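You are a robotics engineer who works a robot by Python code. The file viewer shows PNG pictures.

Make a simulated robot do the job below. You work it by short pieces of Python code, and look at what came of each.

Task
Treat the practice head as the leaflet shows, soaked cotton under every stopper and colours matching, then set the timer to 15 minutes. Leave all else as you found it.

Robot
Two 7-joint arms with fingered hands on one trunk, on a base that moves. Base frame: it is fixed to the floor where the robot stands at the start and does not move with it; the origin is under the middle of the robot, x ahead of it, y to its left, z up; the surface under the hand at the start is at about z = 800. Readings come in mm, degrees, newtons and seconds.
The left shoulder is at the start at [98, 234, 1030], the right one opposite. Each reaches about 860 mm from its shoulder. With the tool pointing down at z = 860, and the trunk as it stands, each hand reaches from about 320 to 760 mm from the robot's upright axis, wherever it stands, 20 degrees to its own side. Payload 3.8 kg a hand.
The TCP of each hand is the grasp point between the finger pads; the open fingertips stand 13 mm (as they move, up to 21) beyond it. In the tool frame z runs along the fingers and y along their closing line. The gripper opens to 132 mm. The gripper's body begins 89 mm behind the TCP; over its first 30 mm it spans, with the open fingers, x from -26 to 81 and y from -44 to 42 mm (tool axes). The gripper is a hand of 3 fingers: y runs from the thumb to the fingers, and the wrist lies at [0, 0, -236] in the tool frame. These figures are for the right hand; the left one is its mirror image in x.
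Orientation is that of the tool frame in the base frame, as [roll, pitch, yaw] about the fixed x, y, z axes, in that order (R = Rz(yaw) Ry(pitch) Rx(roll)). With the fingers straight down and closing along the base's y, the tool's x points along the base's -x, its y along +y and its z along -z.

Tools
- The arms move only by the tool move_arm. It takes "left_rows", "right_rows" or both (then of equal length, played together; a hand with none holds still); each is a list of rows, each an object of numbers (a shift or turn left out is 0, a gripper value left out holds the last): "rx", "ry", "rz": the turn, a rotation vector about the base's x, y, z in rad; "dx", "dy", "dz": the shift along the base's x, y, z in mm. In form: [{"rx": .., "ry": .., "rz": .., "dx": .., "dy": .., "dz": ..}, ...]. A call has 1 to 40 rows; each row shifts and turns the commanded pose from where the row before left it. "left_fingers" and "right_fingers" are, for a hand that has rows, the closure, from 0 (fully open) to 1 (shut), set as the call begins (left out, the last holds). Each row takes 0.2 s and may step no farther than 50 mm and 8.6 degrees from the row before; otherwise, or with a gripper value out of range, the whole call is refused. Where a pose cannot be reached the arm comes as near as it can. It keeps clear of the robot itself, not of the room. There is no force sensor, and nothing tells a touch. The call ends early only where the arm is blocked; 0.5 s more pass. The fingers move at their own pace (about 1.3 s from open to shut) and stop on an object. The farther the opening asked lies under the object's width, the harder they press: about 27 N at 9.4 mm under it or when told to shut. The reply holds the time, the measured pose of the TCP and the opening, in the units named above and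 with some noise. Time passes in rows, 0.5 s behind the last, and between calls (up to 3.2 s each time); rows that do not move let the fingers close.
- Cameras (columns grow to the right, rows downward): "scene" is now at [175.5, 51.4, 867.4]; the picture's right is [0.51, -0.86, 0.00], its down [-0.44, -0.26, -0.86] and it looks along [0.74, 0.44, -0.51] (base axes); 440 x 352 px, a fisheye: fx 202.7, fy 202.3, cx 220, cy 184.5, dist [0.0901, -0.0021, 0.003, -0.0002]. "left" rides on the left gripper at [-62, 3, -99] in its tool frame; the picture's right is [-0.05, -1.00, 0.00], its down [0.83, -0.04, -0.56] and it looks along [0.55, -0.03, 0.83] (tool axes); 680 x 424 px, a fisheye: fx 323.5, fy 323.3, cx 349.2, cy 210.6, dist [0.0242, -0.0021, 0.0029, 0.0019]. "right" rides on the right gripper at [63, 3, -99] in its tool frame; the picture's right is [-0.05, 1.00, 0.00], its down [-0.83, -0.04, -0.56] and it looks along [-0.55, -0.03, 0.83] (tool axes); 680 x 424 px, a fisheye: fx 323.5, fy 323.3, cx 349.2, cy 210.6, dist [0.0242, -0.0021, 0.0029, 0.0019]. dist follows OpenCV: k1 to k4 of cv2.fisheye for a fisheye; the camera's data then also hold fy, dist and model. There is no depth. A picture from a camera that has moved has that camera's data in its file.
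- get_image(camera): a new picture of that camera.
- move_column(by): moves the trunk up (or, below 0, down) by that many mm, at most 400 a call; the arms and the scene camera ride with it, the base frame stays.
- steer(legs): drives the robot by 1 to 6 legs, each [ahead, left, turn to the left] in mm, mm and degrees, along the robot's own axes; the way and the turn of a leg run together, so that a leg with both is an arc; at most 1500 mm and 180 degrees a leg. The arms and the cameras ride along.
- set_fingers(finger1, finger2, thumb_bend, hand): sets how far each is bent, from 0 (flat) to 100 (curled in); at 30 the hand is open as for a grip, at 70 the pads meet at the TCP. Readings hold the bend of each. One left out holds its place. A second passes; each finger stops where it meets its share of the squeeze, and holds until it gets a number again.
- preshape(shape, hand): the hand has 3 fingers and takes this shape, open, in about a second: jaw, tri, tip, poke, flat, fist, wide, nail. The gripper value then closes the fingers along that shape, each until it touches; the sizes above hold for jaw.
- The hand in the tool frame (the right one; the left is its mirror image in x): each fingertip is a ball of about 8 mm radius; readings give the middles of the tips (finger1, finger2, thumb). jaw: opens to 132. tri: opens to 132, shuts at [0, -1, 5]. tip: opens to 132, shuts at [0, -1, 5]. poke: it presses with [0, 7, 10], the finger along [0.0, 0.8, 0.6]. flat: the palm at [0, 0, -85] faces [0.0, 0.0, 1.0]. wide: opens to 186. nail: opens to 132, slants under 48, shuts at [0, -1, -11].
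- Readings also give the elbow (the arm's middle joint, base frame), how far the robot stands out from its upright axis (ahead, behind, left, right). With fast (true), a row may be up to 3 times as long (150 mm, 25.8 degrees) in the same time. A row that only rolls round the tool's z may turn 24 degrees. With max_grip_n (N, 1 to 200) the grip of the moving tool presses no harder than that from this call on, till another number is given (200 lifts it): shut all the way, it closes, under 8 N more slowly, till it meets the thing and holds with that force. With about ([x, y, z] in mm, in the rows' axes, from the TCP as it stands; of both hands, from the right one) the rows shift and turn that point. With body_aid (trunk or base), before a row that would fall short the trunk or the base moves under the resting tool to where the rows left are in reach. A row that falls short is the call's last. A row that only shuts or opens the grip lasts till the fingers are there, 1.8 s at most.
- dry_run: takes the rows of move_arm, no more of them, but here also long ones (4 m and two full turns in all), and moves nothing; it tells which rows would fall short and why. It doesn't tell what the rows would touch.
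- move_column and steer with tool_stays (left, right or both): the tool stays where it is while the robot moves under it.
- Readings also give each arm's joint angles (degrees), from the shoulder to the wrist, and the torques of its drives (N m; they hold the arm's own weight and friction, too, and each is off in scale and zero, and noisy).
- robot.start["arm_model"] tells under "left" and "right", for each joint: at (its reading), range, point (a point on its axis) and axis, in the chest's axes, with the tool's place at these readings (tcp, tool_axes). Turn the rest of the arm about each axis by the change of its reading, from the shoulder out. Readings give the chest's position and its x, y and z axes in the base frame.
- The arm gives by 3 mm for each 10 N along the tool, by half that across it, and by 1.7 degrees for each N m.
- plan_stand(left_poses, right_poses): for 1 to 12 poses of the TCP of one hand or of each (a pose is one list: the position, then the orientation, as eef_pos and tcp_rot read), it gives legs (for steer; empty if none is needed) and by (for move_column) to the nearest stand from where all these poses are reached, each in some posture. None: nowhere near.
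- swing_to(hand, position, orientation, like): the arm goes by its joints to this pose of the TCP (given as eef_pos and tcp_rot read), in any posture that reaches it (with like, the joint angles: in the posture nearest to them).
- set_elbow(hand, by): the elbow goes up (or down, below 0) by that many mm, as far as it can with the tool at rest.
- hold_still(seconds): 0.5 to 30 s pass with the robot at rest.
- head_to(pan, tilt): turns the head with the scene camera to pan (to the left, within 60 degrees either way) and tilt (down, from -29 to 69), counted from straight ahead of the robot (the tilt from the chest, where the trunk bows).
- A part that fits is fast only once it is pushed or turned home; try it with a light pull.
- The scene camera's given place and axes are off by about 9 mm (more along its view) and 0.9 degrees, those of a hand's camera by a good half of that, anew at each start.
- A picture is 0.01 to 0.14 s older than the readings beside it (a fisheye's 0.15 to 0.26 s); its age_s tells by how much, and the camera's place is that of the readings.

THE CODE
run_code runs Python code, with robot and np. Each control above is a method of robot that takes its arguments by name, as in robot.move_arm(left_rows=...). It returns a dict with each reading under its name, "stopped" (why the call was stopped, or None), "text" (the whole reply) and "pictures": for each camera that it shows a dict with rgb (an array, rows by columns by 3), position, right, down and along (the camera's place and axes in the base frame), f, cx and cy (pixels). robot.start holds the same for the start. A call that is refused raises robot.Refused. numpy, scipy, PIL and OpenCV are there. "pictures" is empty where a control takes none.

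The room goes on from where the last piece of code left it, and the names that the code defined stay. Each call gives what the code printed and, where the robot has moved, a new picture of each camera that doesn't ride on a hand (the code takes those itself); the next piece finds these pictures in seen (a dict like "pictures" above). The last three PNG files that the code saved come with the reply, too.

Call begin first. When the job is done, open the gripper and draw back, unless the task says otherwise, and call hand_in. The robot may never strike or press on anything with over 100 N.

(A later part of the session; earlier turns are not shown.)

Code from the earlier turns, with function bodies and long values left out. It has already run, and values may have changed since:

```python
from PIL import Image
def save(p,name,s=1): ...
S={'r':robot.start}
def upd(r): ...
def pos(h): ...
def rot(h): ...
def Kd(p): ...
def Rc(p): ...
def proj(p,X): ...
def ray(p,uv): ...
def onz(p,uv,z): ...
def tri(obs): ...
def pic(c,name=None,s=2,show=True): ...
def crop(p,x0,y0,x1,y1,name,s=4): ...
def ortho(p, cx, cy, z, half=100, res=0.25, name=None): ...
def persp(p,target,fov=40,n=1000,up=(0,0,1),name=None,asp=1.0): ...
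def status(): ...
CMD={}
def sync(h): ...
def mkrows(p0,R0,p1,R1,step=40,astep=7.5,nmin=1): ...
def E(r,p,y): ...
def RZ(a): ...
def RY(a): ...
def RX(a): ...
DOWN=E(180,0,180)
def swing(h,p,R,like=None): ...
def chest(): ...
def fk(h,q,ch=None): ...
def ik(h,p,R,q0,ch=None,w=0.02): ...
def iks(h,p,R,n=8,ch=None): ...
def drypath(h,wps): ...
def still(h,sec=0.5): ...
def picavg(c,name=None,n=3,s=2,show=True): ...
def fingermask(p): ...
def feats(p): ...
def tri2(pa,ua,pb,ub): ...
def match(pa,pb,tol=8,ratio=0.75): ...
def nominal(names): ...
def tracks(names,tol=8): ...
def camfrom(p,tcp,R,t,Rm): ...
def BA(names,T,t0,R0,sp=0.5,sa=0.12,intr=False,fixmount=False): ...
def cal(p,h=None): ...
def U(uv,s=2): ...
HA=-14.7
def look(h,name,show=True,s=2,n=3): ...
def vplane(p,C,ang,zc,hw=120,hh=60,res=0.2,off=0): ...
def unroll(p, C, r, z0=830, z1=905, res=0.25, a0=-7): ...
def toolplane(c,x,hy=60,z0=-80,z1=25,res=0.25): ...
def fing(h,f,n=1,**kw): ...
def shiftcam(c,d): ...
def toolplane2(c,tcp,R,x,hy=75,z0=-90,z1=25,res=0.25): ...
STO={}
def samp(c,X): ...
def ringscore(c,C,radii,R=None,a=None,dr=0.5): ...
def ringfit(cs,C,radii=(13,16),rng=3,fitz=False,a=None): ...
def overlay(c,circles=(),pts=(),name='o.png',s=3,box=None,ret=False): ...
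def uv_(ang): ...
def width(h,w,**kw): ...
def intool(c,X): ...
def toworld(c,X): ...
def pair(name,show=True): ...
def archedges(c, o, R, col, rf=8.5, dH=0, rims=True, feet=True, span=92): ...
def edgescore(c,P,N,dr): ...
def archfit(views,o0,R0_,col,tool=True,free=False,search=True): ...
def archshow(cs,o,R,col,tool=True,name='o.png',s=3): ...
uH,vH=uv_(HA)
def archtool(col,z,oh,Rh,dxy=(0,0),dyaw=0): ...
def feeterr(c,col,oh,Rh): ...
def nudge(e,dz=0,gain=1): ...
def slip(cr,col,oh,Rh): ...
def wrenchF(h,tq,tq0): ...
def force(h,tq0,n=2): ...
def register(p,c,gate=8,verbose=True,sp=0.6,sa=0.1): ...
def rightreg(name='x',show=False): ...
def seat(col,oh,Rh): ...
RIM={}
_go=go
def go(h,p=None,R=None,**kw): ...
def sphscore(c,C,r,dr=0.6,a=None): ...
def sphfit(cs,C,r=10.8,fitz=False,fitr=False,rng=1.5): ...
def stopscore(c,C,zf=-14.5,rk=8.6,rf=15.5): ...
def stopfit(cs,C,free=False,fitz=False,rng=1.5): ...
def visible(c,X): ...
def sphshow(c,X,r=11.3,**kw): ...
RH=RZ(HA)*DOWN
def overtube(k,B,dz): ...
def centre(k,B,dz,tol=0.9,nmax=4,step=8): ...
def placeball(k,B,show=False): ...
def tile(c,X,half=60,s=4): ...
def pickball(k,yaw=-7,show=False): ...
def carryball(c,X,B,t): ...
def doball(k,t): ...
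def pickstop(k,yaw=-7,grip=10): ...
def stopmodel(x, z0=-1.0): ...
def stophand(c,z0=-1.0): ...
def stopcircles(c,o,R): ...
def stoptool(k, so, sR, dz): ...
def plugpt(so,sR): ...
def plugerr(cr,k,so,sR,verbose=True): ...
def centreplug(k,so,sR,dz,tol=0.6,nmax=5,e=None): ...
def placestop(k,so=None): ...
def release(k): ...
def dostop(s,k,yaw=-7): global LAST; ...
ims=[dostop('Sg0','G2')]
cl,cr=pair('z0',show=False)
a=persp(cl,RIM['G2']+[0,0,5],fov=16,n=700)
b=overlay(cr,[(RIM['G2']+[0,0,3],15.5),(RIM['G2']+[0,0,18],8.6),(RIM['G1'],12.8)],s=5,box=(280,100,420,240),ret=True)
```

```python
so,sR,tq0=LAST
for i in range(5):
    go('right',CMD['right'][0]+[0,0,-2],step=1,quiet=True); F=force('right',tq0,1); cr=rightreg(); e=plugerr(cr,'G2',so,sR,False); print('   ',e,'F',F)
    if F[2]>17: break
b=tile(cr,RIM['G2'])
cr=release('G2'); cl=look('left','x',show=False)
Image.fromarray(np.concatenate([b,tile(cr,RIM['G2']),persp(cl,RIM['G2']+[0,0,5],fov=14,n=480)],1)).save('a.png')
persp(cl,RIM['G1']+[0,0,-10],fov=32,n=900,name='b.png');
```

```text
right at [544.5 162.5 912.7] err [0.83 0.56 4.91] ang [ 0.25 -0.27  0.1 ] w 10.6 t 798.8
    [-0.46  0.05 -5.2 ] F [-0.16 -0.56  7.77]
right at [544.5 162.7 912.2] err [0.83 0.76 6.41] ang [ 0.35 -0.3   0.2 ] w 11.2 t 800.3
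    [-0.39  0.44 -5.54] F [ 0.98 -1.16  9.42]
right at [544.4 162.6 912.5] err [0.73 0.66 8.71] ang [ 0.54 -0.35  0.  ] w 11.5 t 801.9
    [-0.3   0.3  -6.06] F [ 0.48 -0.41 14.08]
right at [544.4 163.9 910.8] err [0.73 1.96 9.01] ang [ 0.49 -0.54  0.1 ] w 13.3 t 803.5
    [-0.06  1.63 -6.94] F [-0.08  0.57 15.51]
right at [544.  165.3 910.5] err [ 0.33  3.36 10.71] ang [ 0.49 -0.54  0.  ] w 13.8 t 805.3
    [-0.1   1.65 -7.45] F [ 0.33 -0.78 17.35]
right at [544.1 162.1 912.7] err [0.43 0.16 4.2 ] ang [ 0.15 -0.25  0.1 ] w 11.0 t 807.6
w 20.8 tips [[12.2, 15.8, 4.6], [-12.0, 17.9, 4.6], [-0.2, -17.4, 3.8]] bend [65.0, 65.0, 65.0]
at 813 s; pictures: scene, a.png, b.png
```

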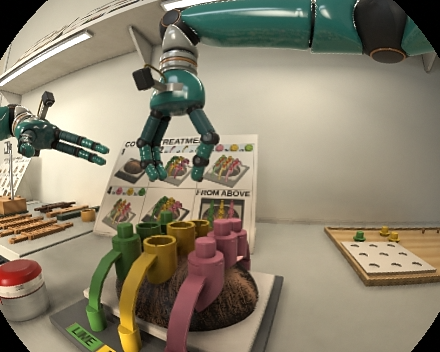

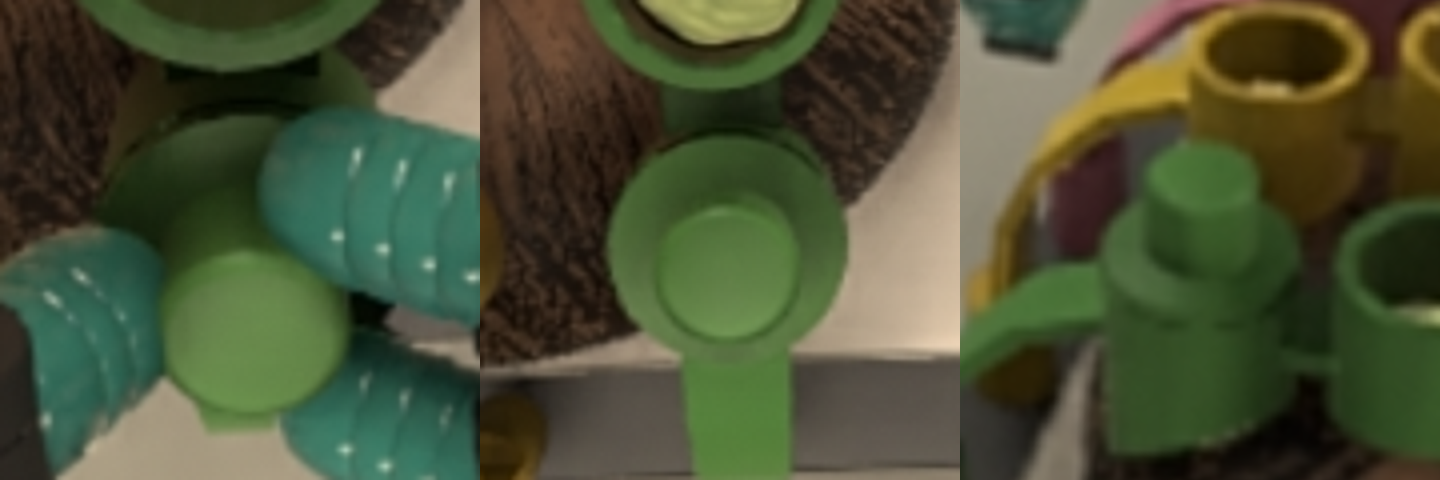

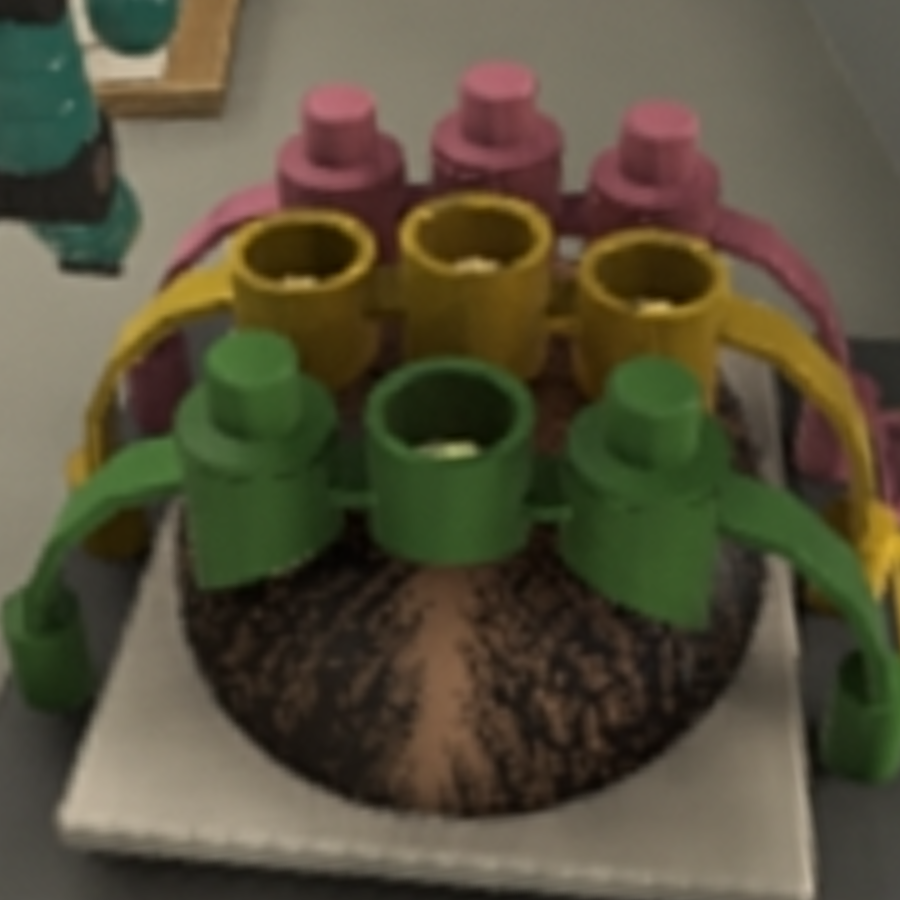

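```python
def pickstop(k,yaw=-7,grip=8):
    u_,v_=uv_(yaw); R=RZ(yaw)*DOWN
    S0=np.array([*STO[k][:2],829.4]); G=S0-2.0*v_; G[2]=828.2
    go('right',G+[0,0,80],R,f=1-26/132,quiet=True)
    assert S['r']['right_elbow'][1]>-575, S['r']['right_elbow']
    go('right',G+[0,0,27],step=15,quiet=True)
    c=look('right','x',show=False,n=2); X,_=stopfit(c,S0); D=X-S0
    E_=c['tcp']-CMD['right'][0]; print(k,'seen',D,'arm',E_,'elbow',S['r']['right_elbow'])
    assert np.linalg.norm(D)<3
    go('right',G+0.8*D-0.6*E_,step=8,quiet=True)
    for i in range(3):
        c=look('right','x',show=False,n=2); X,_=stopfit(c,X); b=intool(c,X); print('before close, knob top in tool',b)
        e=(b-[0,2,-1.3])
        if np.abs(e).max()<0.9 or i==2: break
        go('right',CMD['right'][0]+0.7*R.apply(e),quiet=True)
    fing('right',1,max_grip_n=4); fing('right',1,max_grip_n=grip); still('right')
    go('right',CMD['right'][0]+[0,0,16],step=8,quiet=True)
    go('right',CMD['right'][0]+[0,0,50],step=25,quiet=True)
    c=look('right','x',show=False,n=2); w=S['r']['right_gripper_width']; print('w',w,S['r']['right_fingertips'])
    return c,b
ims=[dostop('Sg2','G1')]
Image.fromarray(np.concatenate(ims,0)).save('a.png')
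```

```text
right at [562.8 -79.5 993. ] err [2.8 0.5 3. ] ang [ 0.16 -0.23  0.2 ] w 52.9 t 814.5
Sg2 seen [-0.61 -0.37  0.  ] arm [1.05 0.9  0.17] elbow [468.6, -355.9, 1092.5]
before close, knob top in tool [-0.5   2.76 -1.78]
w 14.6 tips [[11.4, 15.4, 4.9], [-11.4, 15.1, 4.3], [-0.2, -14.4, 4.5]] bend [66.0, 65.0, 66.0] 
w 14.0 tips [[11.4, 15.4, 4.9], [-11.6, 15.2, 5.4], [-0.3, -14.7, 3.0]] bend [65.0, 65.0, 66.0] 
w 13.5 [[11.4, 15.4, 4.9], [-11.6, 15.2, 5.4], [-0.2, -13.7, 2.7]]
stopper in hand [-1.09  1.69  4.79 -4.35] -11.81
stopper in hand [-0.58  2.03  6.51 -0.17] -12.76
rim seen [0.35 0.78 0.  ]
  plug err G1 [ 0.37  2.32 26.08]
  plug err G1 [-0.19 -0.03  2.32]
    [-0.37 -0.24  0.66] F [-0.4   0.01 -0.17]
    [ 0.18 -1.28 -1.66] F [-0.34  0.89 -0.78]
    [ 0.22 -0.43 -3.89] F [-0.81  1.17 -1.  ]
    [-0.1  -0.84 -4.91] F [-0.01  0.5  -0.52]
    [ 0.42 -0.55 -8.24] F [-0.83  0.87 -0.06]
right at [508.  173.5 919.4] err [1.51 1.68 3.39] ang [ 0.16 -0.15  0.2 ] w 13.2 t 842.8
    [-0.07 -0.53 -7.97] F [-0.12  1.31  3.82]
right at [508.2 174.  919.3] err [1.71 2.18 5.29] ang [ 0.16 -0.15  0.2 ] w 13.4 t 844.5
    [ 0.14 -0.1  -7.97] F [-1.73  1.12  5.39]
right at [508.1 174.  919.2] err [1.61 2.18 7.19] ang [ 0.16 -0.15  0.1 ] w 13.8 t 846.0
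    [ 0.46 -0.08 -8.48] F [-0.06  0.53  9.64]
right at [508.1 173.7 918.9] err [1.61 1.88 8.89] ang [ 0.14 -0.24  0.2 ] w 14.5 t 847.7
    [ 0.39 -0.44 -8.98] F [-1.4  -0.75 13.33]
right at [506.7 171.8 917.1] err [ 0.21 -0.02  9.09] ang [ 0.16 -0.15  0.1 ] w 14.9 t 849.5
    [ 0.42 -1.05 -9.48] F [-2.63 -0.9  17.11]
w 21.2 tips [[12.2, 18.0, 5.0], [-11.9, 19.3, 5.6], [0.7, -17.8, 3.4]] bend [64.0, 64.0, 63.0]
at 856 s; pictures: scene, a.png
```

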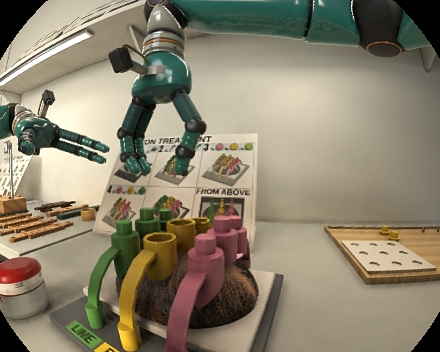

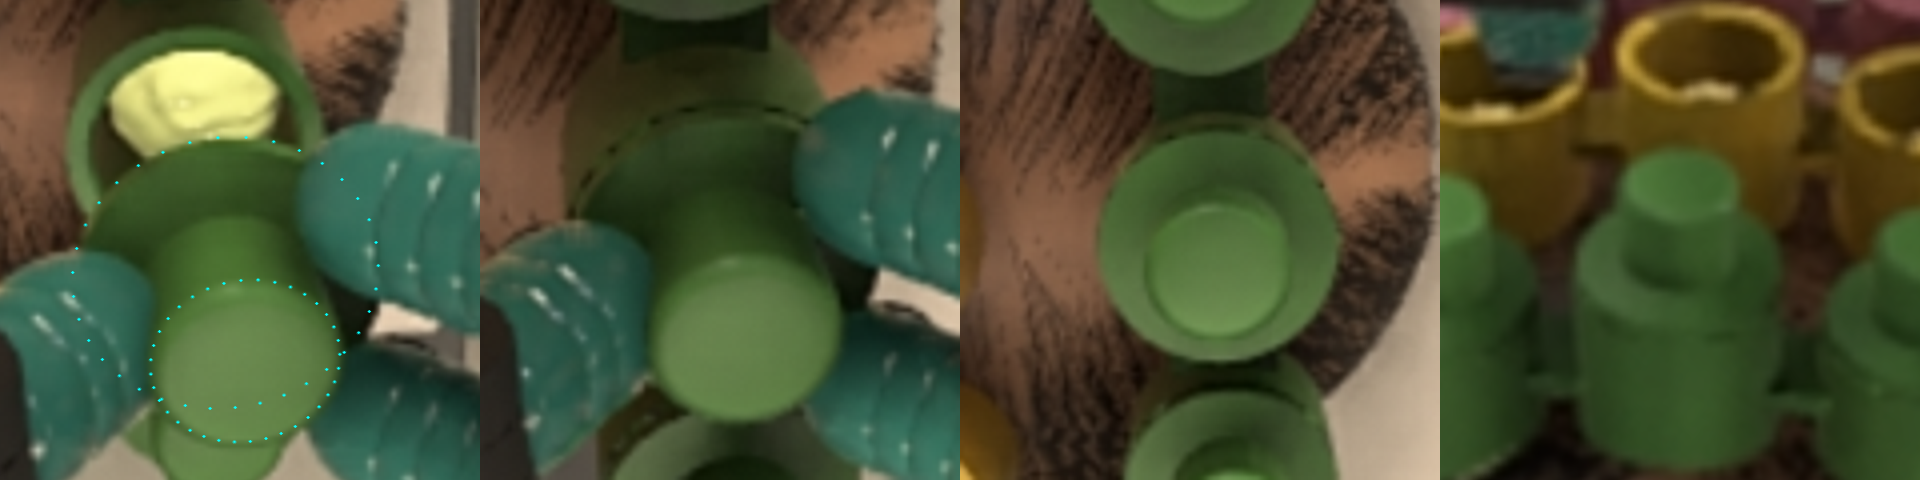

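```python
CMD['right'][0]=CMD['right'][0]+[1.0,0.6,0.3]
ims=[dostop('Sy0','Y0')]
Image.fromarray(np.concatenate(ims,0)).save('a.png')
ims.append(dostop('Sy1','Y2'))
Image.fromarray(np.concatenate(ims,0)).save('a.png')
```

```text
Sy0 seen [0.3  0.68 0.  ] arm [ 0.37 -0.5   1.01] elbow [286.9, -507.0, 1166.3]
before close, knob top in tool [-1.17  2.9  -0.37]
before close, knob top in tool [-0.04  2.28  0.24]
before close, knob top in tool [ 0.24  1.28 -1.5 ]
w 12.4 tips [[11.7, 16.1, 5.2], [-12.1, 15.7, 5.8], [0.5, -14.5, 3.5]] bend [65.0, 65.0, 67.0] 
w 14.1 tips [[11.7, 16.1, 5.2], [-11.9, 15.5, 5.3], [0.6, -14.5, 2.2]] bend [65.0, 65.0, 66.0] 
w 14.2 [[11.7, 16.1, 5.2], [-11.9, 15.5, 5.3], [0.5, -12.5, 3.3]]
right at [455.1 137.6 988. ] err [-3.36  0.51  3.  ] ang [0.17 0.26 0.1 ] w 14.2 t 874.1
stopper in hand [-0.92  2.87  5.07  2.33] -12.6
stopper in hand [-1.06  3.01  9.5   1.9 ] -14.58
rim seen [-0.55  0.2   0.  ]
  plug err Y0 [-1.52  0.72 27.47]
  plug err Y0 [0.63 0.11 2.15]
  plug err Y0 [-0.38 -0.1   1.99]
    [-0.21 -0.05 -0.6 ] F [ 0.36  0.95 -0.86]
    [-0.19 -0.04 -2.13] F [-0.37  0.34 -0.27]
    [ 0.46 -0.04 -3.96] F [ 0.24  0.3  -0.56]
    [ 0.69 -0.22 -6.2 ] F [-0.1   0.26 -0.96]
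    [ 0.54 -0.5  -7.68] F [-0.14 -0.58  2.61]
    [ 0.38  0.38 -7.96] F [-0.21 -2.07  4.14]
right at [458.5 135.  919. ] err [0.34 1.15 5.82] ang [-0.22 -0.05  0.2 ] w 13.3 t 890.6
    [ 0.49  0.24 -8.16] F [ 0.02 -0.73  8.21]
right at [458.4 134.9 918.9] err [0.24 1.05 7.72] ang [ 0.1  -0.03  0.2 ] w 13.2 t 892.2
    [ 0.24  0.23 -7.95] F [ 0.12 -1.25 10.06]
right at [458.4 134.9 918.7] err [0.24 1.05 9.52] ang [ 0.07 -0.12  0.2 ] w 13.8 t 894.0
    [ 0.27  0.17 -8.23] F [-0.06 -0.99 14.01]
w 20.2 tips [[11.9, 15.9, 4.1], [-12.2, 16.9, 5.6], [-0.2, -14.2, 2.0]] bend [66.0, 65.0, 64.0] 
right at [558.8 -77.9 994. ] err [-1.2  2.1  4. ] ang [ 0.2  -0.03  0.  ] w 52.3 t 903.0
Sy1 seen [-0.75 -0.67  0.  ] arm [-0.36 -0.65  0.38] elbow [436.8, -409.2, 1102.9]
before close, knob top in tool [-1.14  1.53  0.41]
before close, knob top in tool [-0.98  1.58 -0.81]
before close, knob top in tool [ 0.18  2.13 -1.82]
w 13.1 tips [[11.8, 15.1, 6.7], [-11.3, 14.7, 5.1], [1.0, -15.7, 4.8]] bend [66.0, 66.0, 66.0] 
w 13.0 tips [[11.8, 15.1, 6.7], [-11.6, 15.2, 5.7], [-0.3, -15.7, 3.0]] bend [66.0, 66.0, 66.0] 
w 13.2 [[11.8, 15.1, 6.7], [-11.8, 15.1, 4.7], [-0.3, -15.7, 3.0]]
stopper in hand [-0.68  1.09  6.22 -5.4 ] -13.54
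stopper in hand [-0.42  1.09  2.71  0.8 ] -14.71
rim seen [-0.17  0.67  0.  ]
  plug err Y2 [-1.32  1.18 26.87]
  plug err Y2 [-0.65 -0.46  2.23]
  plug err Y2 [-0.84  0.75  2.23]
  plug err Y2 [0.25 0.03 3.4 ]
    [-0.53 -0.25  1.16] F [-0.79  0.62  0.76]
    [ 0.27 -0.08 -1.63] F [-0.71  0.01  0.56]
    [ 0.24 -0.09 -3.76] F [-0.69  0.45 -0.28]
    [ 0.22 -0.13 -4.98] F [-2.11  0.35  2.95]
    [ 0.06 -0.09 -7.21] F [-0.68  0.53  0.47]
right at [531.3 117.2 919.4] err [-2.16  1.72  3.09] ang [ 0.09 -0.02  0.  ] w 13.7 t 934.4
    [-0.11  0.55 -8.18] F [-0.18  2.42  3.06]
right at [531.1 116.8 919.1] err [-2.36  1.32  4.79] ang [ 0.09 -0.02  0.  ] w 14.0 t 936.3
    [-0.23  0.06 -8.31] F [-1.15  1.17  6.29]
right at [531.3 117.5 919. ] err [-2.16  2.02  6.69] ang [ 0.28 -0.07  0.2 ] w 14.1 t 938.1
    [ 0.08  0.75 -8.36] F [-1.69  0.01 10.57]
right at [531.4 117.1 918.9] err [-2.06  1.62  8.59] ang [ 0.23 -0.27  0.2 ] w 14.0 t 939.6
    [ 0.25  0.1  -8.82] F [-0.43  0.93 11.58]
right at [531.5 116.3 918.4] err [-1.96  0.82 10.09] ang [ 0.38 -0.1   0.1 ] w 14.7 t 941.2
    [ 0.26  0.59 -8.74] F [-0.94 -1.3  16.25]
w 20.9 tips [[12.0, 18.4, 4.6], [-11.1, 17.4, 5.2], [0.2, -17.2, 2.9]] bend [64.0, 64.0, 64.0]
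at 948 s; pictures: scene, a.png
```

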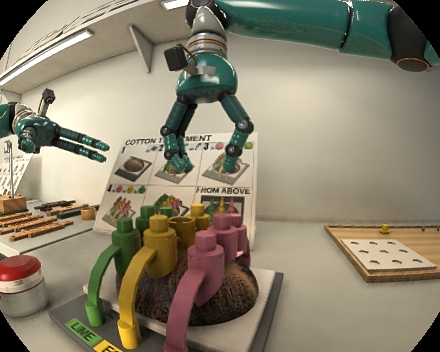

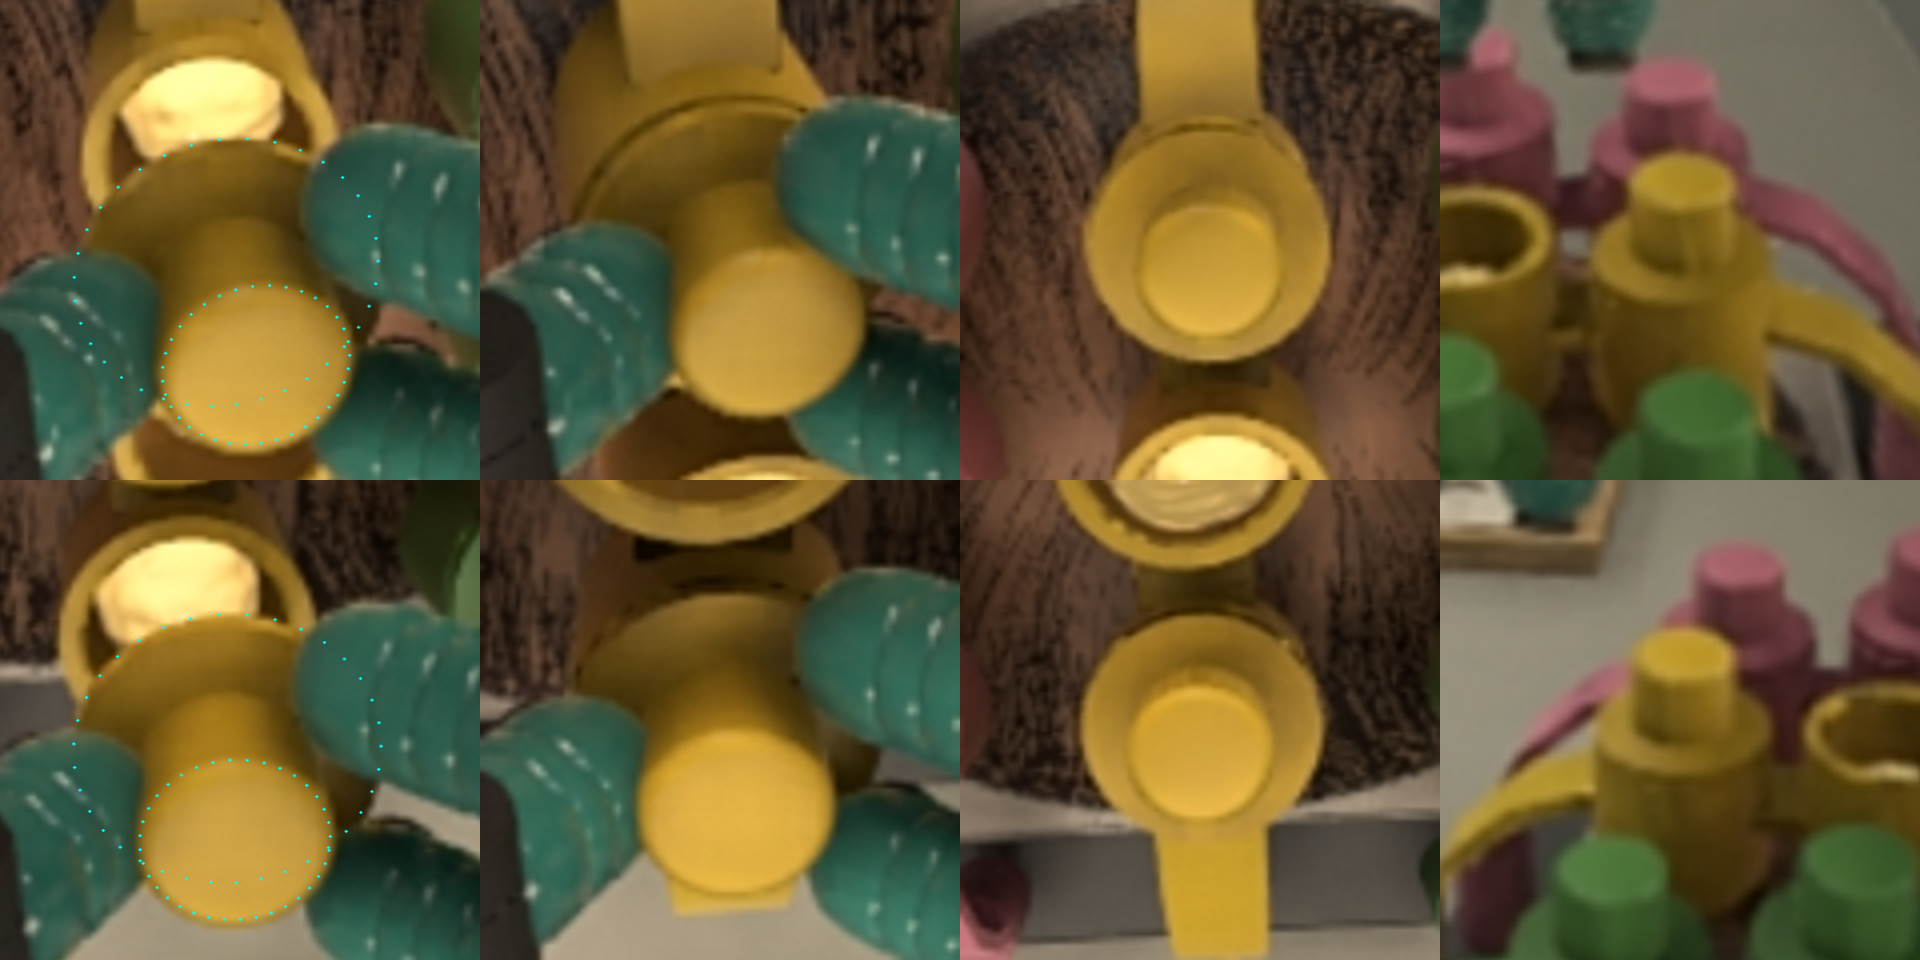

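```python
CMD['right'][0]=CMD['right'][0]+[-0.8,0.3,0.8]
ims=[dostop('Sy2','Y1')]
Image.fromarray(np.concatenate(ims,0)).save('a.png')
```

```text
Sy2 seen [ 0.43 -0.99  0.  ] arm [0.58 0.03 1.25] elbow [472.1, -352.2, 1089.2]
before close, knob top in tool [-1.04  1.5  -1.1 ]
before close, knob top in tool [-1.22  1.61 -0.49]
before close, knob top in tool [ 0.59  2.07 -2.47]
w 9.9 tips [[11.5, 13.9, 5.7], [-12.2, 13.8, 6.1], [-0.5, -17.3, 5.2]] bend [66.0, 66.0, 66.0] 
w 12.1 tips [[11.5, 13.9, 5.7], [-12.2, 13.8, 6.1], [0.2, -16.0, 3.9]] bend [66.0, 66.0, 66.0] 
w 11.7 [[11.5, 13.9, 5.7], [-12.2, 13.8, 6.1], [0.2, -15.1, 4.6]]
stopper in hand [-0.13  1.65  9.72 -0.1 ] -13.87
stopper in hand [-0.09  1.85  9.74 -0.42] -14.58
rim seen [-0.34 -0.42  0.  ]
  plug err Y1 [-1.22  1.41 26.07]
  plug err Y1 [0.15 0.57 1.98]
    [ 0.52  0.44 -0.6 ] F [ 0.24 -2.31  1.  ]
    [ 0.69  0.24 -2.16] F [ 1.04 -1.5   1.39]
    [ 0.54  0.31 -3.87] F [ 0.76 -0.54 -0.03]
    [ 0.35  0.53 -5.2 ] F [ 0.05 -1.23  0.75]
    [ 0.81  0.12 -6.63] F [ 0.96 -1.87  2.63]
    [ 0.55 -0.11 -7.33] F [ 0.26 -2.44  7.13]
right at [494.9 126.5 926.3] err [-0.61  1.56  4.98] ang [ 0.27 -0.07 -0.1 ] w 11.8 t 980.2
    [ 0.38 -0.34 -7.81] F [-0.6  -2.66  9.4 ]
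right at [493.8 124.8 924.4] err [-1.71 -0.14  5.08] ang [ 0.27 -0.07 -0.1 ] w 11.9 t 982.0
    [ 0.18 -0.3  -8.48] F [ 0.88 -2.59 11.52]
right at [493.7 124.7 924.2] err [-1.81 -0.24  6.88] ang [ 0.24 -0.17 -0.1 ] w 11.9 t 983.4
    [ 0.05 -0.43 -8.76] F [ 0.27 -2.62 15.4 ]
w 21.5 tips [[11.5, 19.0, 6.8], [-11.9, 18.9, 5.4], [-0.2, -16.2, 2.2]] bend [63.0, 63.0, 63.0]
at 990 s; pictures: scene, a.png
```

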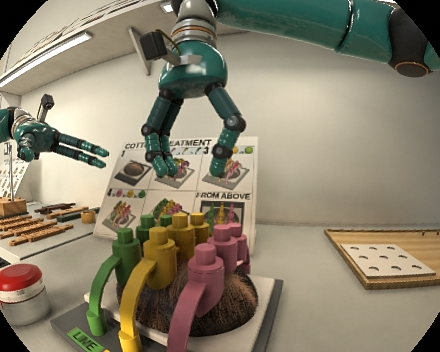

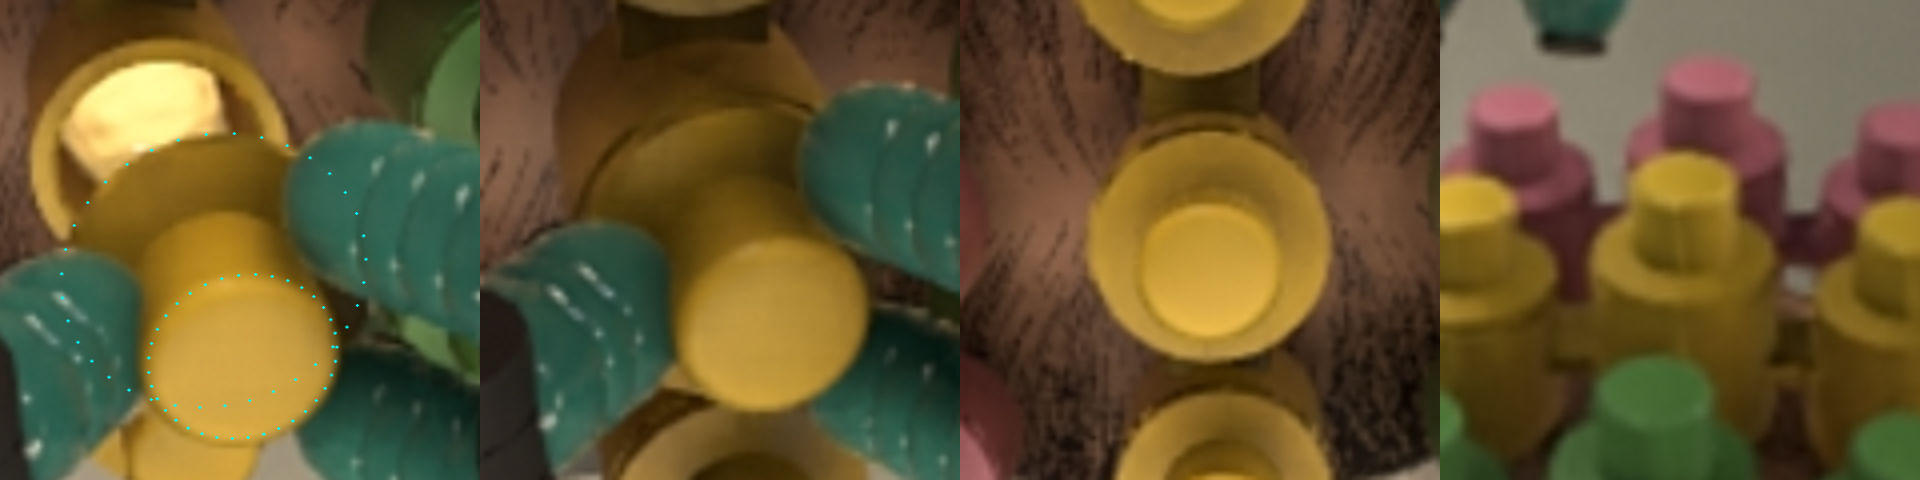

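```python
vs=[]
for P,R in [([520,120,1000],RH),([480,20,985],RZ(75)*RY(-15)*DOWN),([480,-15,910],RZ(75)*RY(-50)*DOWN)]:
    if P[2]<950: go('right',[480,-15,960],RZ(75)*RY(-40)*DOWN)
    go('right',P,R,f=0); vs.append(rightreg())
persp(vs[-1],RIM['P1']+[0,0,-20],fov=62,n=1400,asp=0.65,name='a.png')
go('right',[480,-15,990],RZ(75)*RY(-25)*DOWN)
go('right',[470,130,990],RZ(HA)*RY(-20)*DOWN); vs.append(rightreg())
go('right',[500,200,990],RZ(-80)*RY(-15)*DOWN) if False else None
pl=picavg('left','x',show=False); cl,_=register(pl,cal(pl)); vs.append(cl)
def knobs(vs):
    for k in RIM:
        cs=[c for c in vs if visible(c,RIM[k]+[0,0,18]) or c is vs[-1]]
        X=ringfit(cs,RIM[k]+[0,0,17.5],radii=(8.6,),fitz=True,rng=0.75); print(k,len(cs),X-RIM[k])
knobs(vs)
save(vs[0],'r.png',2); persp(vs[3],RIM['Y1'],fov=60,n=1200,asp=0.7,name='b.png');
```

```text
right at [ 519.2  120.1 1001.4] err [-0.8  0.1  1.4] ang [ 0.15  0.17 -0.2 ] w 119.3 t 991.1
right at [479.5  20.3 984.6] err [-0.5  0.3 -0.4] ang [-0.1   0.03 -0.  ] w 132.0 t 994.9
right at [480.1 -15.2 959.6] err [ 0.1 -0.2 -0.4] ang [-0.08  0.1  -0.04] w 132.0 t 996.6
right at [479.7 -13.8 911. ] err [-0.3  1.2  1. ] ang [-0.28 -0.26  0.12] w 132.0 t 997.5
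right at [479.8 -12.9 990.6] err [-0.2  2.1  0.6] ang [-0.02 -0.09 -0.14] w 132.0 t 999.2
right at [469.5 131.8 989.6] err [-0.5  1.8 -0.4] ang [-0.16  0.14  0.13] w 132.0 t 1002.1
reg n 120 inl 94 med 0.34 d [ 0.09  0.23  0.53  0.   -0.09 -0.03]
P0 5 [-0.41 -0.07 17.97]
P1 5 [-0.34 -0.12 17.69]
P2 5 [-0.4  -0.49 17.98]
Y0 4 [ 0.09  0.65 17.37]
Y1 5 [ 0.14  1.13 17.41]
Y2 5 [-0.21  0.78 17.63]
G0 4 [ 0.39  1.14 17.04]
G1 5 [ 0.08  0.85 17.39]
G2 5 [-0.24  0.94 18.06]
at 1003 s; pictures: scene, a.png, r.png, b.png
```

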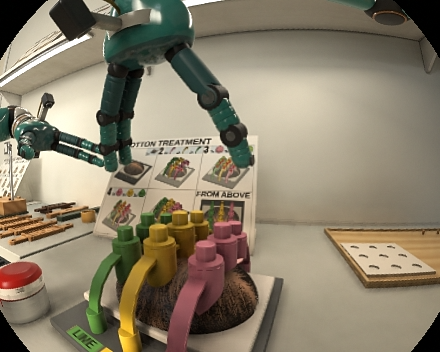

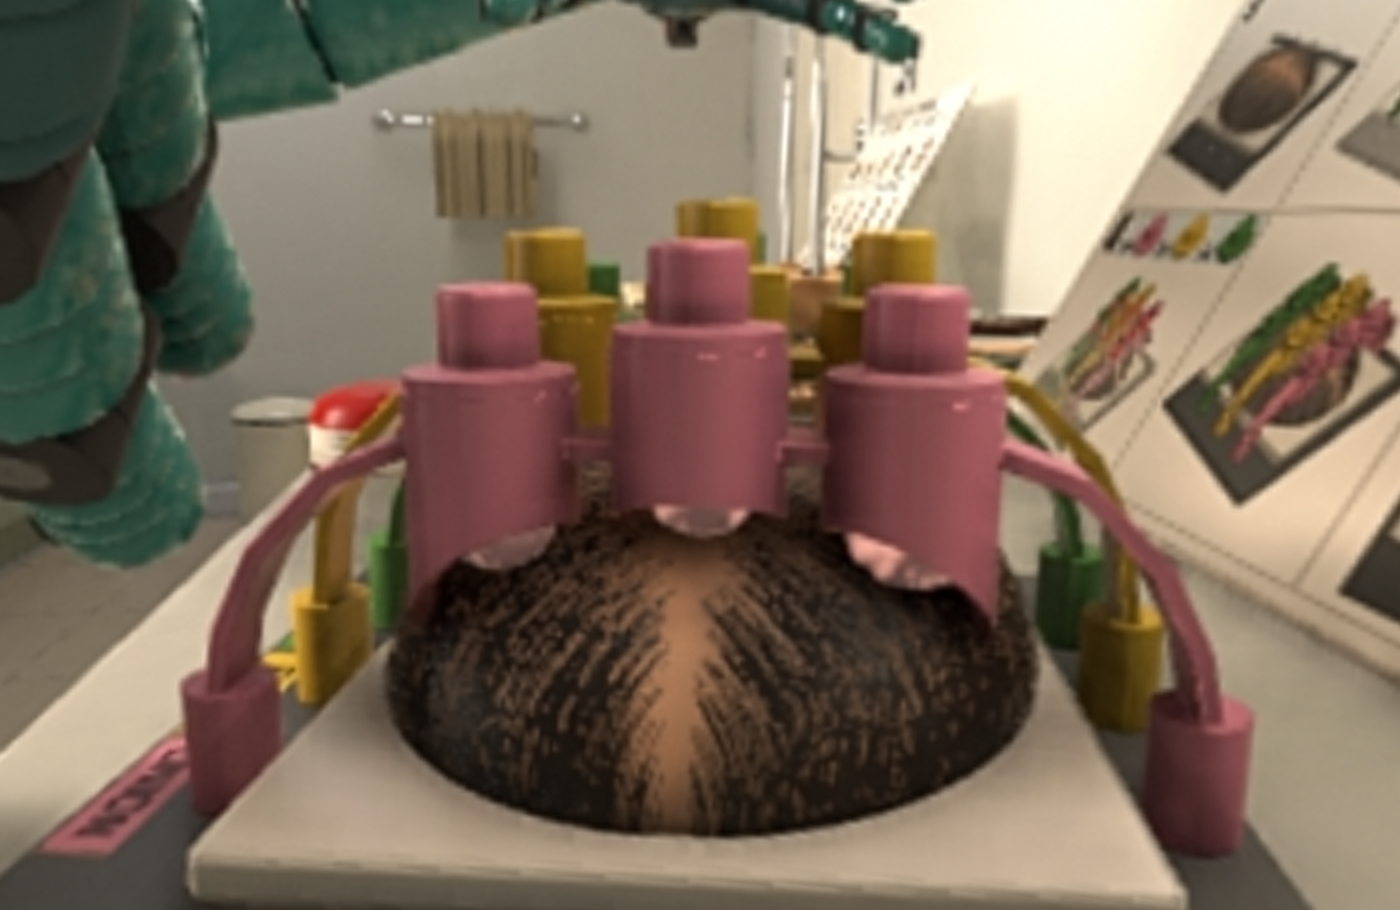

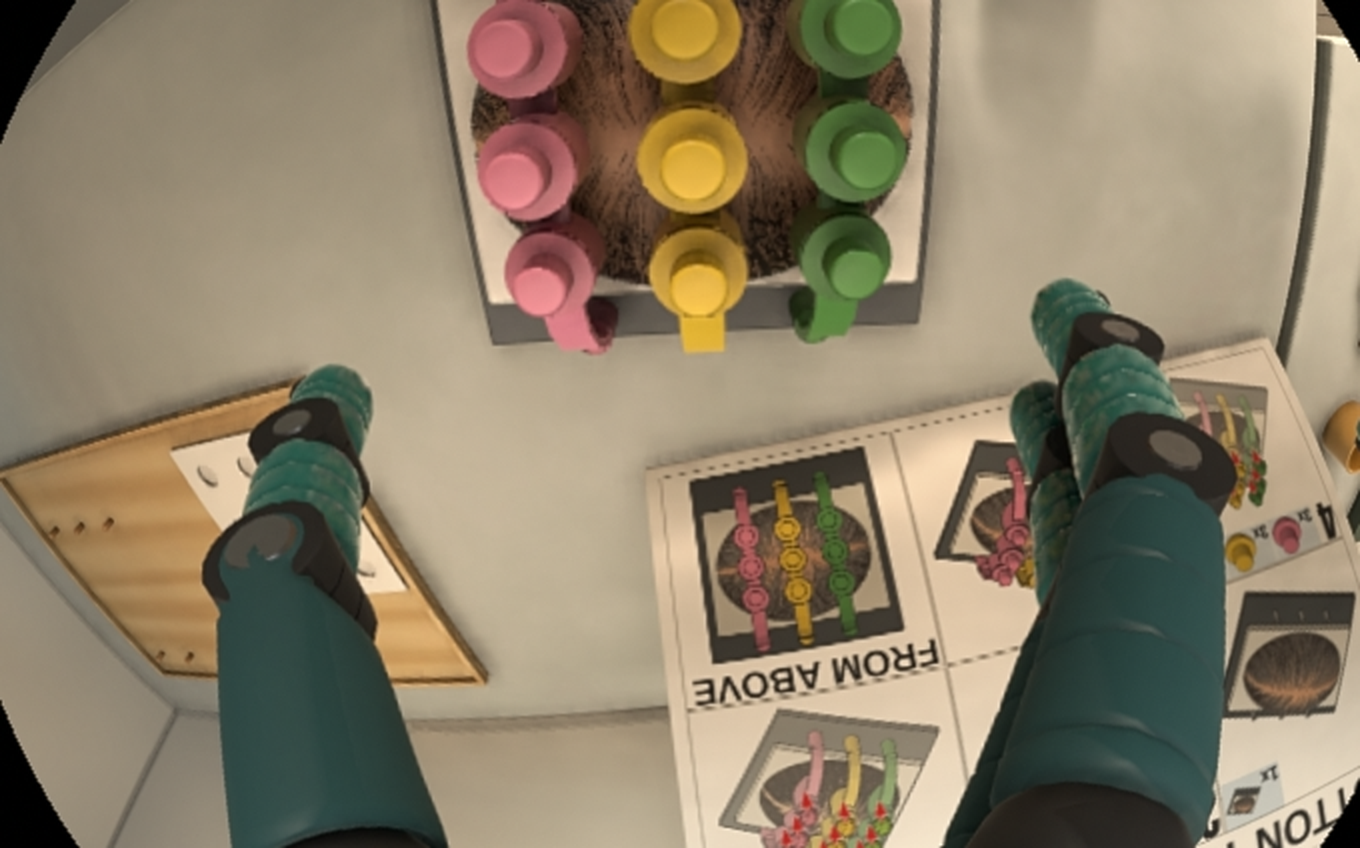

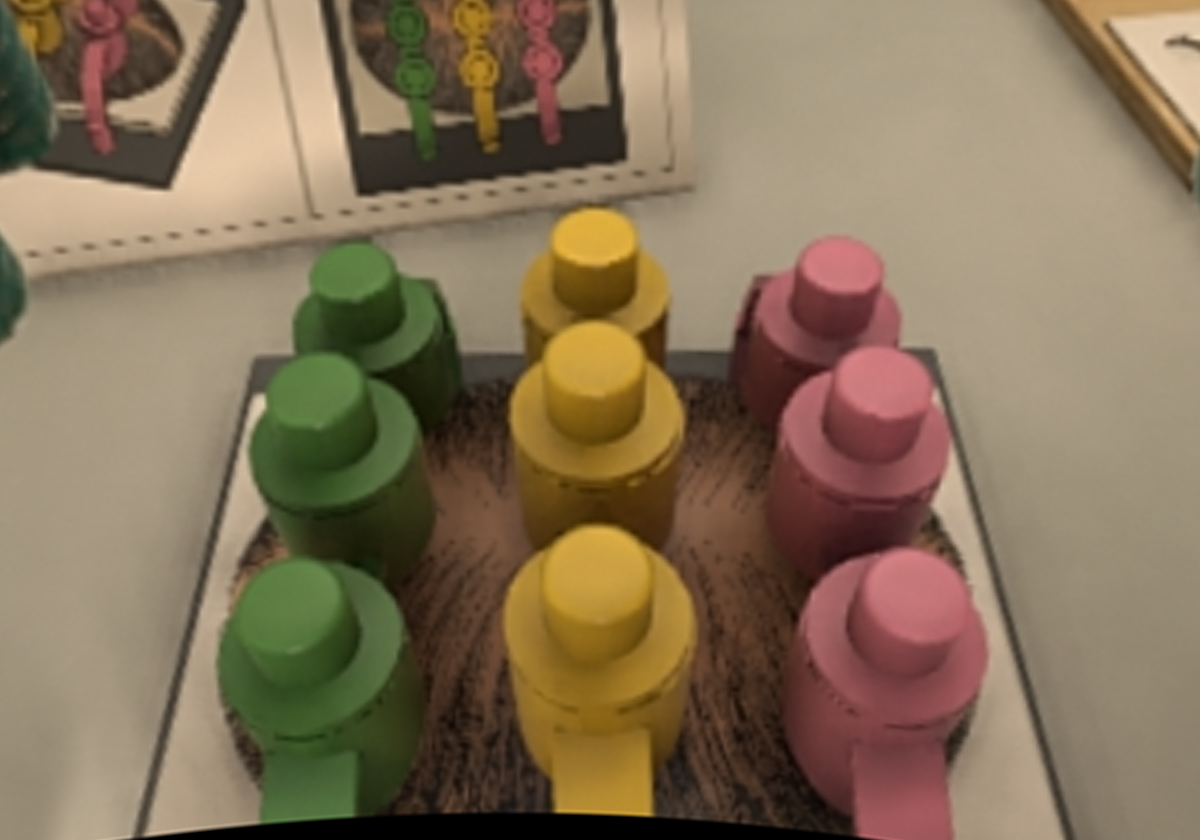

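```python
go('right',[520,130,990],RH,quiet=True); fing('right',1,max_grip_n=27); still('right'); print(S['r']['right_fingertips'])
def press(k,Fmax=24):
    top=RIM[k]+[0,0,17.7]; P=top+7.0*vH+[0,0,13]
    go('right',[P[0],P[1],965],RH,quiet=True)
    go('right',P+[0,0,6],step=12,quiet=True)
    cr=rightreg(); e=cr['tcp']-(P+[0,0,6])
    go('right',CMD['right'][0]-e*[.8,.8,1]+[0,0,-2],quiet=True); still('right')
    tq=np.array(S['r']['right_joint torques']); log=[]
    for i in range(12):
        _go('right',CMD['right'][0]+[0,0,-2.2],step=1.1,quiet=True) if False else upd(robot.move_arm(right_rows=[{'dz':-1.1}]*2)); CMD['right'][0]=CMD['right'][0]+[0,0,-2.2]
        F=force('right',tq,1); log.append((round(pos('right')[2]-top[2],1),round(F[2])))
        if F[2]>Fmax or np.hypot(*F[:2])>9 or pos('right')[2]-top[2]<7: break
    cr=rightreg(); print(k,log,'side',F[:2],(cr['tcp']-P),S['r']['right_fingertips'][2])
    t_=tile(cr,top)
    go('right',[*CMD['right'][0][:2],965],step=10,quiet=True)
    return t_
ims=[press('G2')]
cl=look('left','x',show=False)
Image.fromarray(np.concatenate(ims+[persp(cl,RIM['G2']+[0,0,5],fov=14,n=480)],1)).save('a.png')
```

```text
w 0.0 tips [[11.5, 3.4, 3.5], [-11.7, 3.0, 3.8], [0.0, -3.7, 3.7]] bend [72.0, 72.0, 70.0] 
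[[11.4, -0.6, 3.9], [-11.4, 1.3, 2.7], [0.5, -2.6, 1.7]]
G2 [(np.float64(15.2), 0), (np.float64(11.8), 0), (np.float64(11.8), 2), (np.float64(11.6), 8), (np.float64(11.5), 10), (np.float64(11.4), 16), (np.float64(11.0), 19), (np.float64(10.5), 22), (np.float64(10.3), 26)] side [0.44 0.35] [-0.99  1.35 -2.12] [-0.5, -1.1, 1.1]
at 1026 s; pictures: scene, a.png
```

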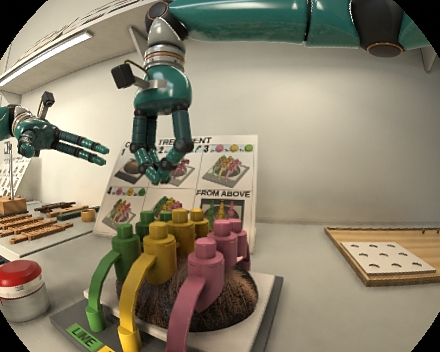

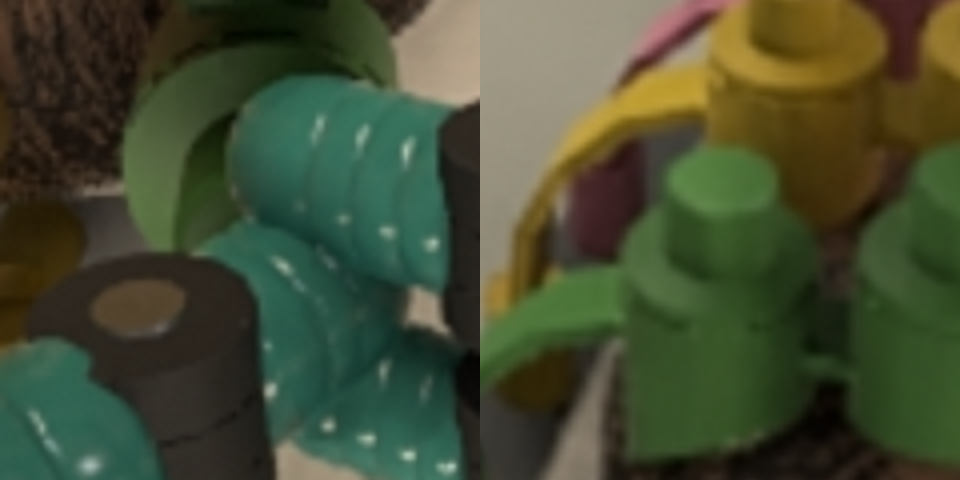

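```python
def press(k,Fmax=23):
    top=RIM[k]+[0,0,17.7]; P=top+2.5*vH+[0,0,12]
    go('right',[P[0],P[1],965],RH,quiet=True)
    go('right',P+[0,0,6],step=12,quiet=True)
    cr=rightreg(); e=cr['tcp']-(P+[0,0,6])
    go('right',CMD['right'][0]-e*[.8,.8,1]+[0,0,-3],quiet=True); still('right')
    tq=np.array(S['r']['right_joint torques']); log=[]
    for i in range(12):
        upd(robot.move_arm(right_rows=[{'dz':-1.1}]*2)); CMD['right'][0]=CMD['right'][0]+[0,0,-2.2]
        F=force('right',tq,1); log.append((round(float(pos('right')[2]-top[2]),1),round(F[2])))
        if F[2]>Fmax or np.hypot(*F[:2])>9 or pos('right')[2]-top[2]<7: break
    cr=rightreg(); print(k,log,'side',F[:2],(cr['tcp']-P))
    go('right',[*CMD['right'][0][:2],965],step=10,quiet=True)
for k in ['G1','G0','Y0','Y1','Y2','P2','P1','P0']: press(k)
vs=[]
for P,R in [([520,120,1000],RH),([480,20,985],RZ(75)*RY(-15)*DOWN),([480,-15,960],RZ(75)*RY(-40)*DOWN),([470,130,990],RZ(HA)*RY(-20)*DOWN)]:
    go('right',P,R,f=0,quiet=True); vs.append(rightreg())
pl=picavg('left','x',show=False); cl,_=register(pl,cal(pl)); vs.append(cl)
knobs(vs)
persp(cl,RIM['G1']+[0,0,-20],fov=42,n=1200,asp=0.7,name='a.png'); persp(vs[3],RIM['Y1'],fov=60,n=1200,asp=0.7,name='b.png');
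```

```text
G1 [(11.8, 1), (11.9, 2), (11.6, 8), (11.4, 11), (11.9, 15), (11.8, 19), (11.8, 23), (11.7, 27)] side [0.77 0.02] [ 0.46  0.77 -0.74]
G0 [(12.9, -1), (11.7, 3), (11.5, 6), (11.4, 7), (11.3, 11), (10.8, 17), (10.7, 22), (11.5, 25)] side [-1.26 -1.22] [-0.43  2.13 -0.81]
Y0 [(12.4, 1), (11.0, 4), (10.7, 7), (10.6, 12), (10.6, 15), (10.5, 19), (10.4, 23), (11.2, 28)] side [ 1.03 -3.93] [-0.09  0.9  -0.78]
Y1 [(12.9, 0), (11.2, 3), (11.0, 6), (10.9, 10), (10.8, 16), (10.7, 21), (10.6, 22), (10.5, 29)] side [-1.41 -1.76] [ 0.51  1.23 -1.13]
Y2 [(13.4, 0), (12.5, 3), (12.3, 6), (12.2, 10), (10.8, 14), (10.7, 20), (10.6, 23)] side [ 1.66 -1.29] [ 0.42  0.86 -0.94]
P2 [(12.3, 0), (10.9, 3), (10.7, 8), (10.6, 12), (10.5, 16), (10.5, 19), (10.4, 25)] side [ 0.61 -1.18] [ 0.55  0.8  -1.34]
P1 [(11.3, 1), (11.8, 4), (11.6, 9), (11.0, 14), (11.0, 17), (10.9, 21), (11.2, 26)] side [-0.54 -1.55] [-0.14  0.73 -0.91]
P0 [(11.1, 1), (11.3, 5), (11.2, 7), (11.1, 11), (11.0, 17), (11.4, 22), (11.3, 26)] side [ 1.36 -1.87] [ 1.4   1.5  -0.97]
reg n 118 inl 92 med 0.4 d [ 0.11  0.61  0.76  0.   -0.11 -0.01]
P0 5 [-0.5   0.13 17.5 ]
P1 5 [-0.63  0.11 17.71]
P2 5 [-0.57 -0.24 17.85]
Y0 4 [-0.56 -0.02 17.56]
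Y1 5 [-0.58  0.52 17.4 ]
Y2 5 [-0.56  0.6  17.69]
G0 4 [ 0.06  1.06 16.94]
G1 5 [-0.19  0.84 17.07]
G2 5 [-0.07  1.   17.41]
at 1147 s; pictures: scene, a.png, b.png
```

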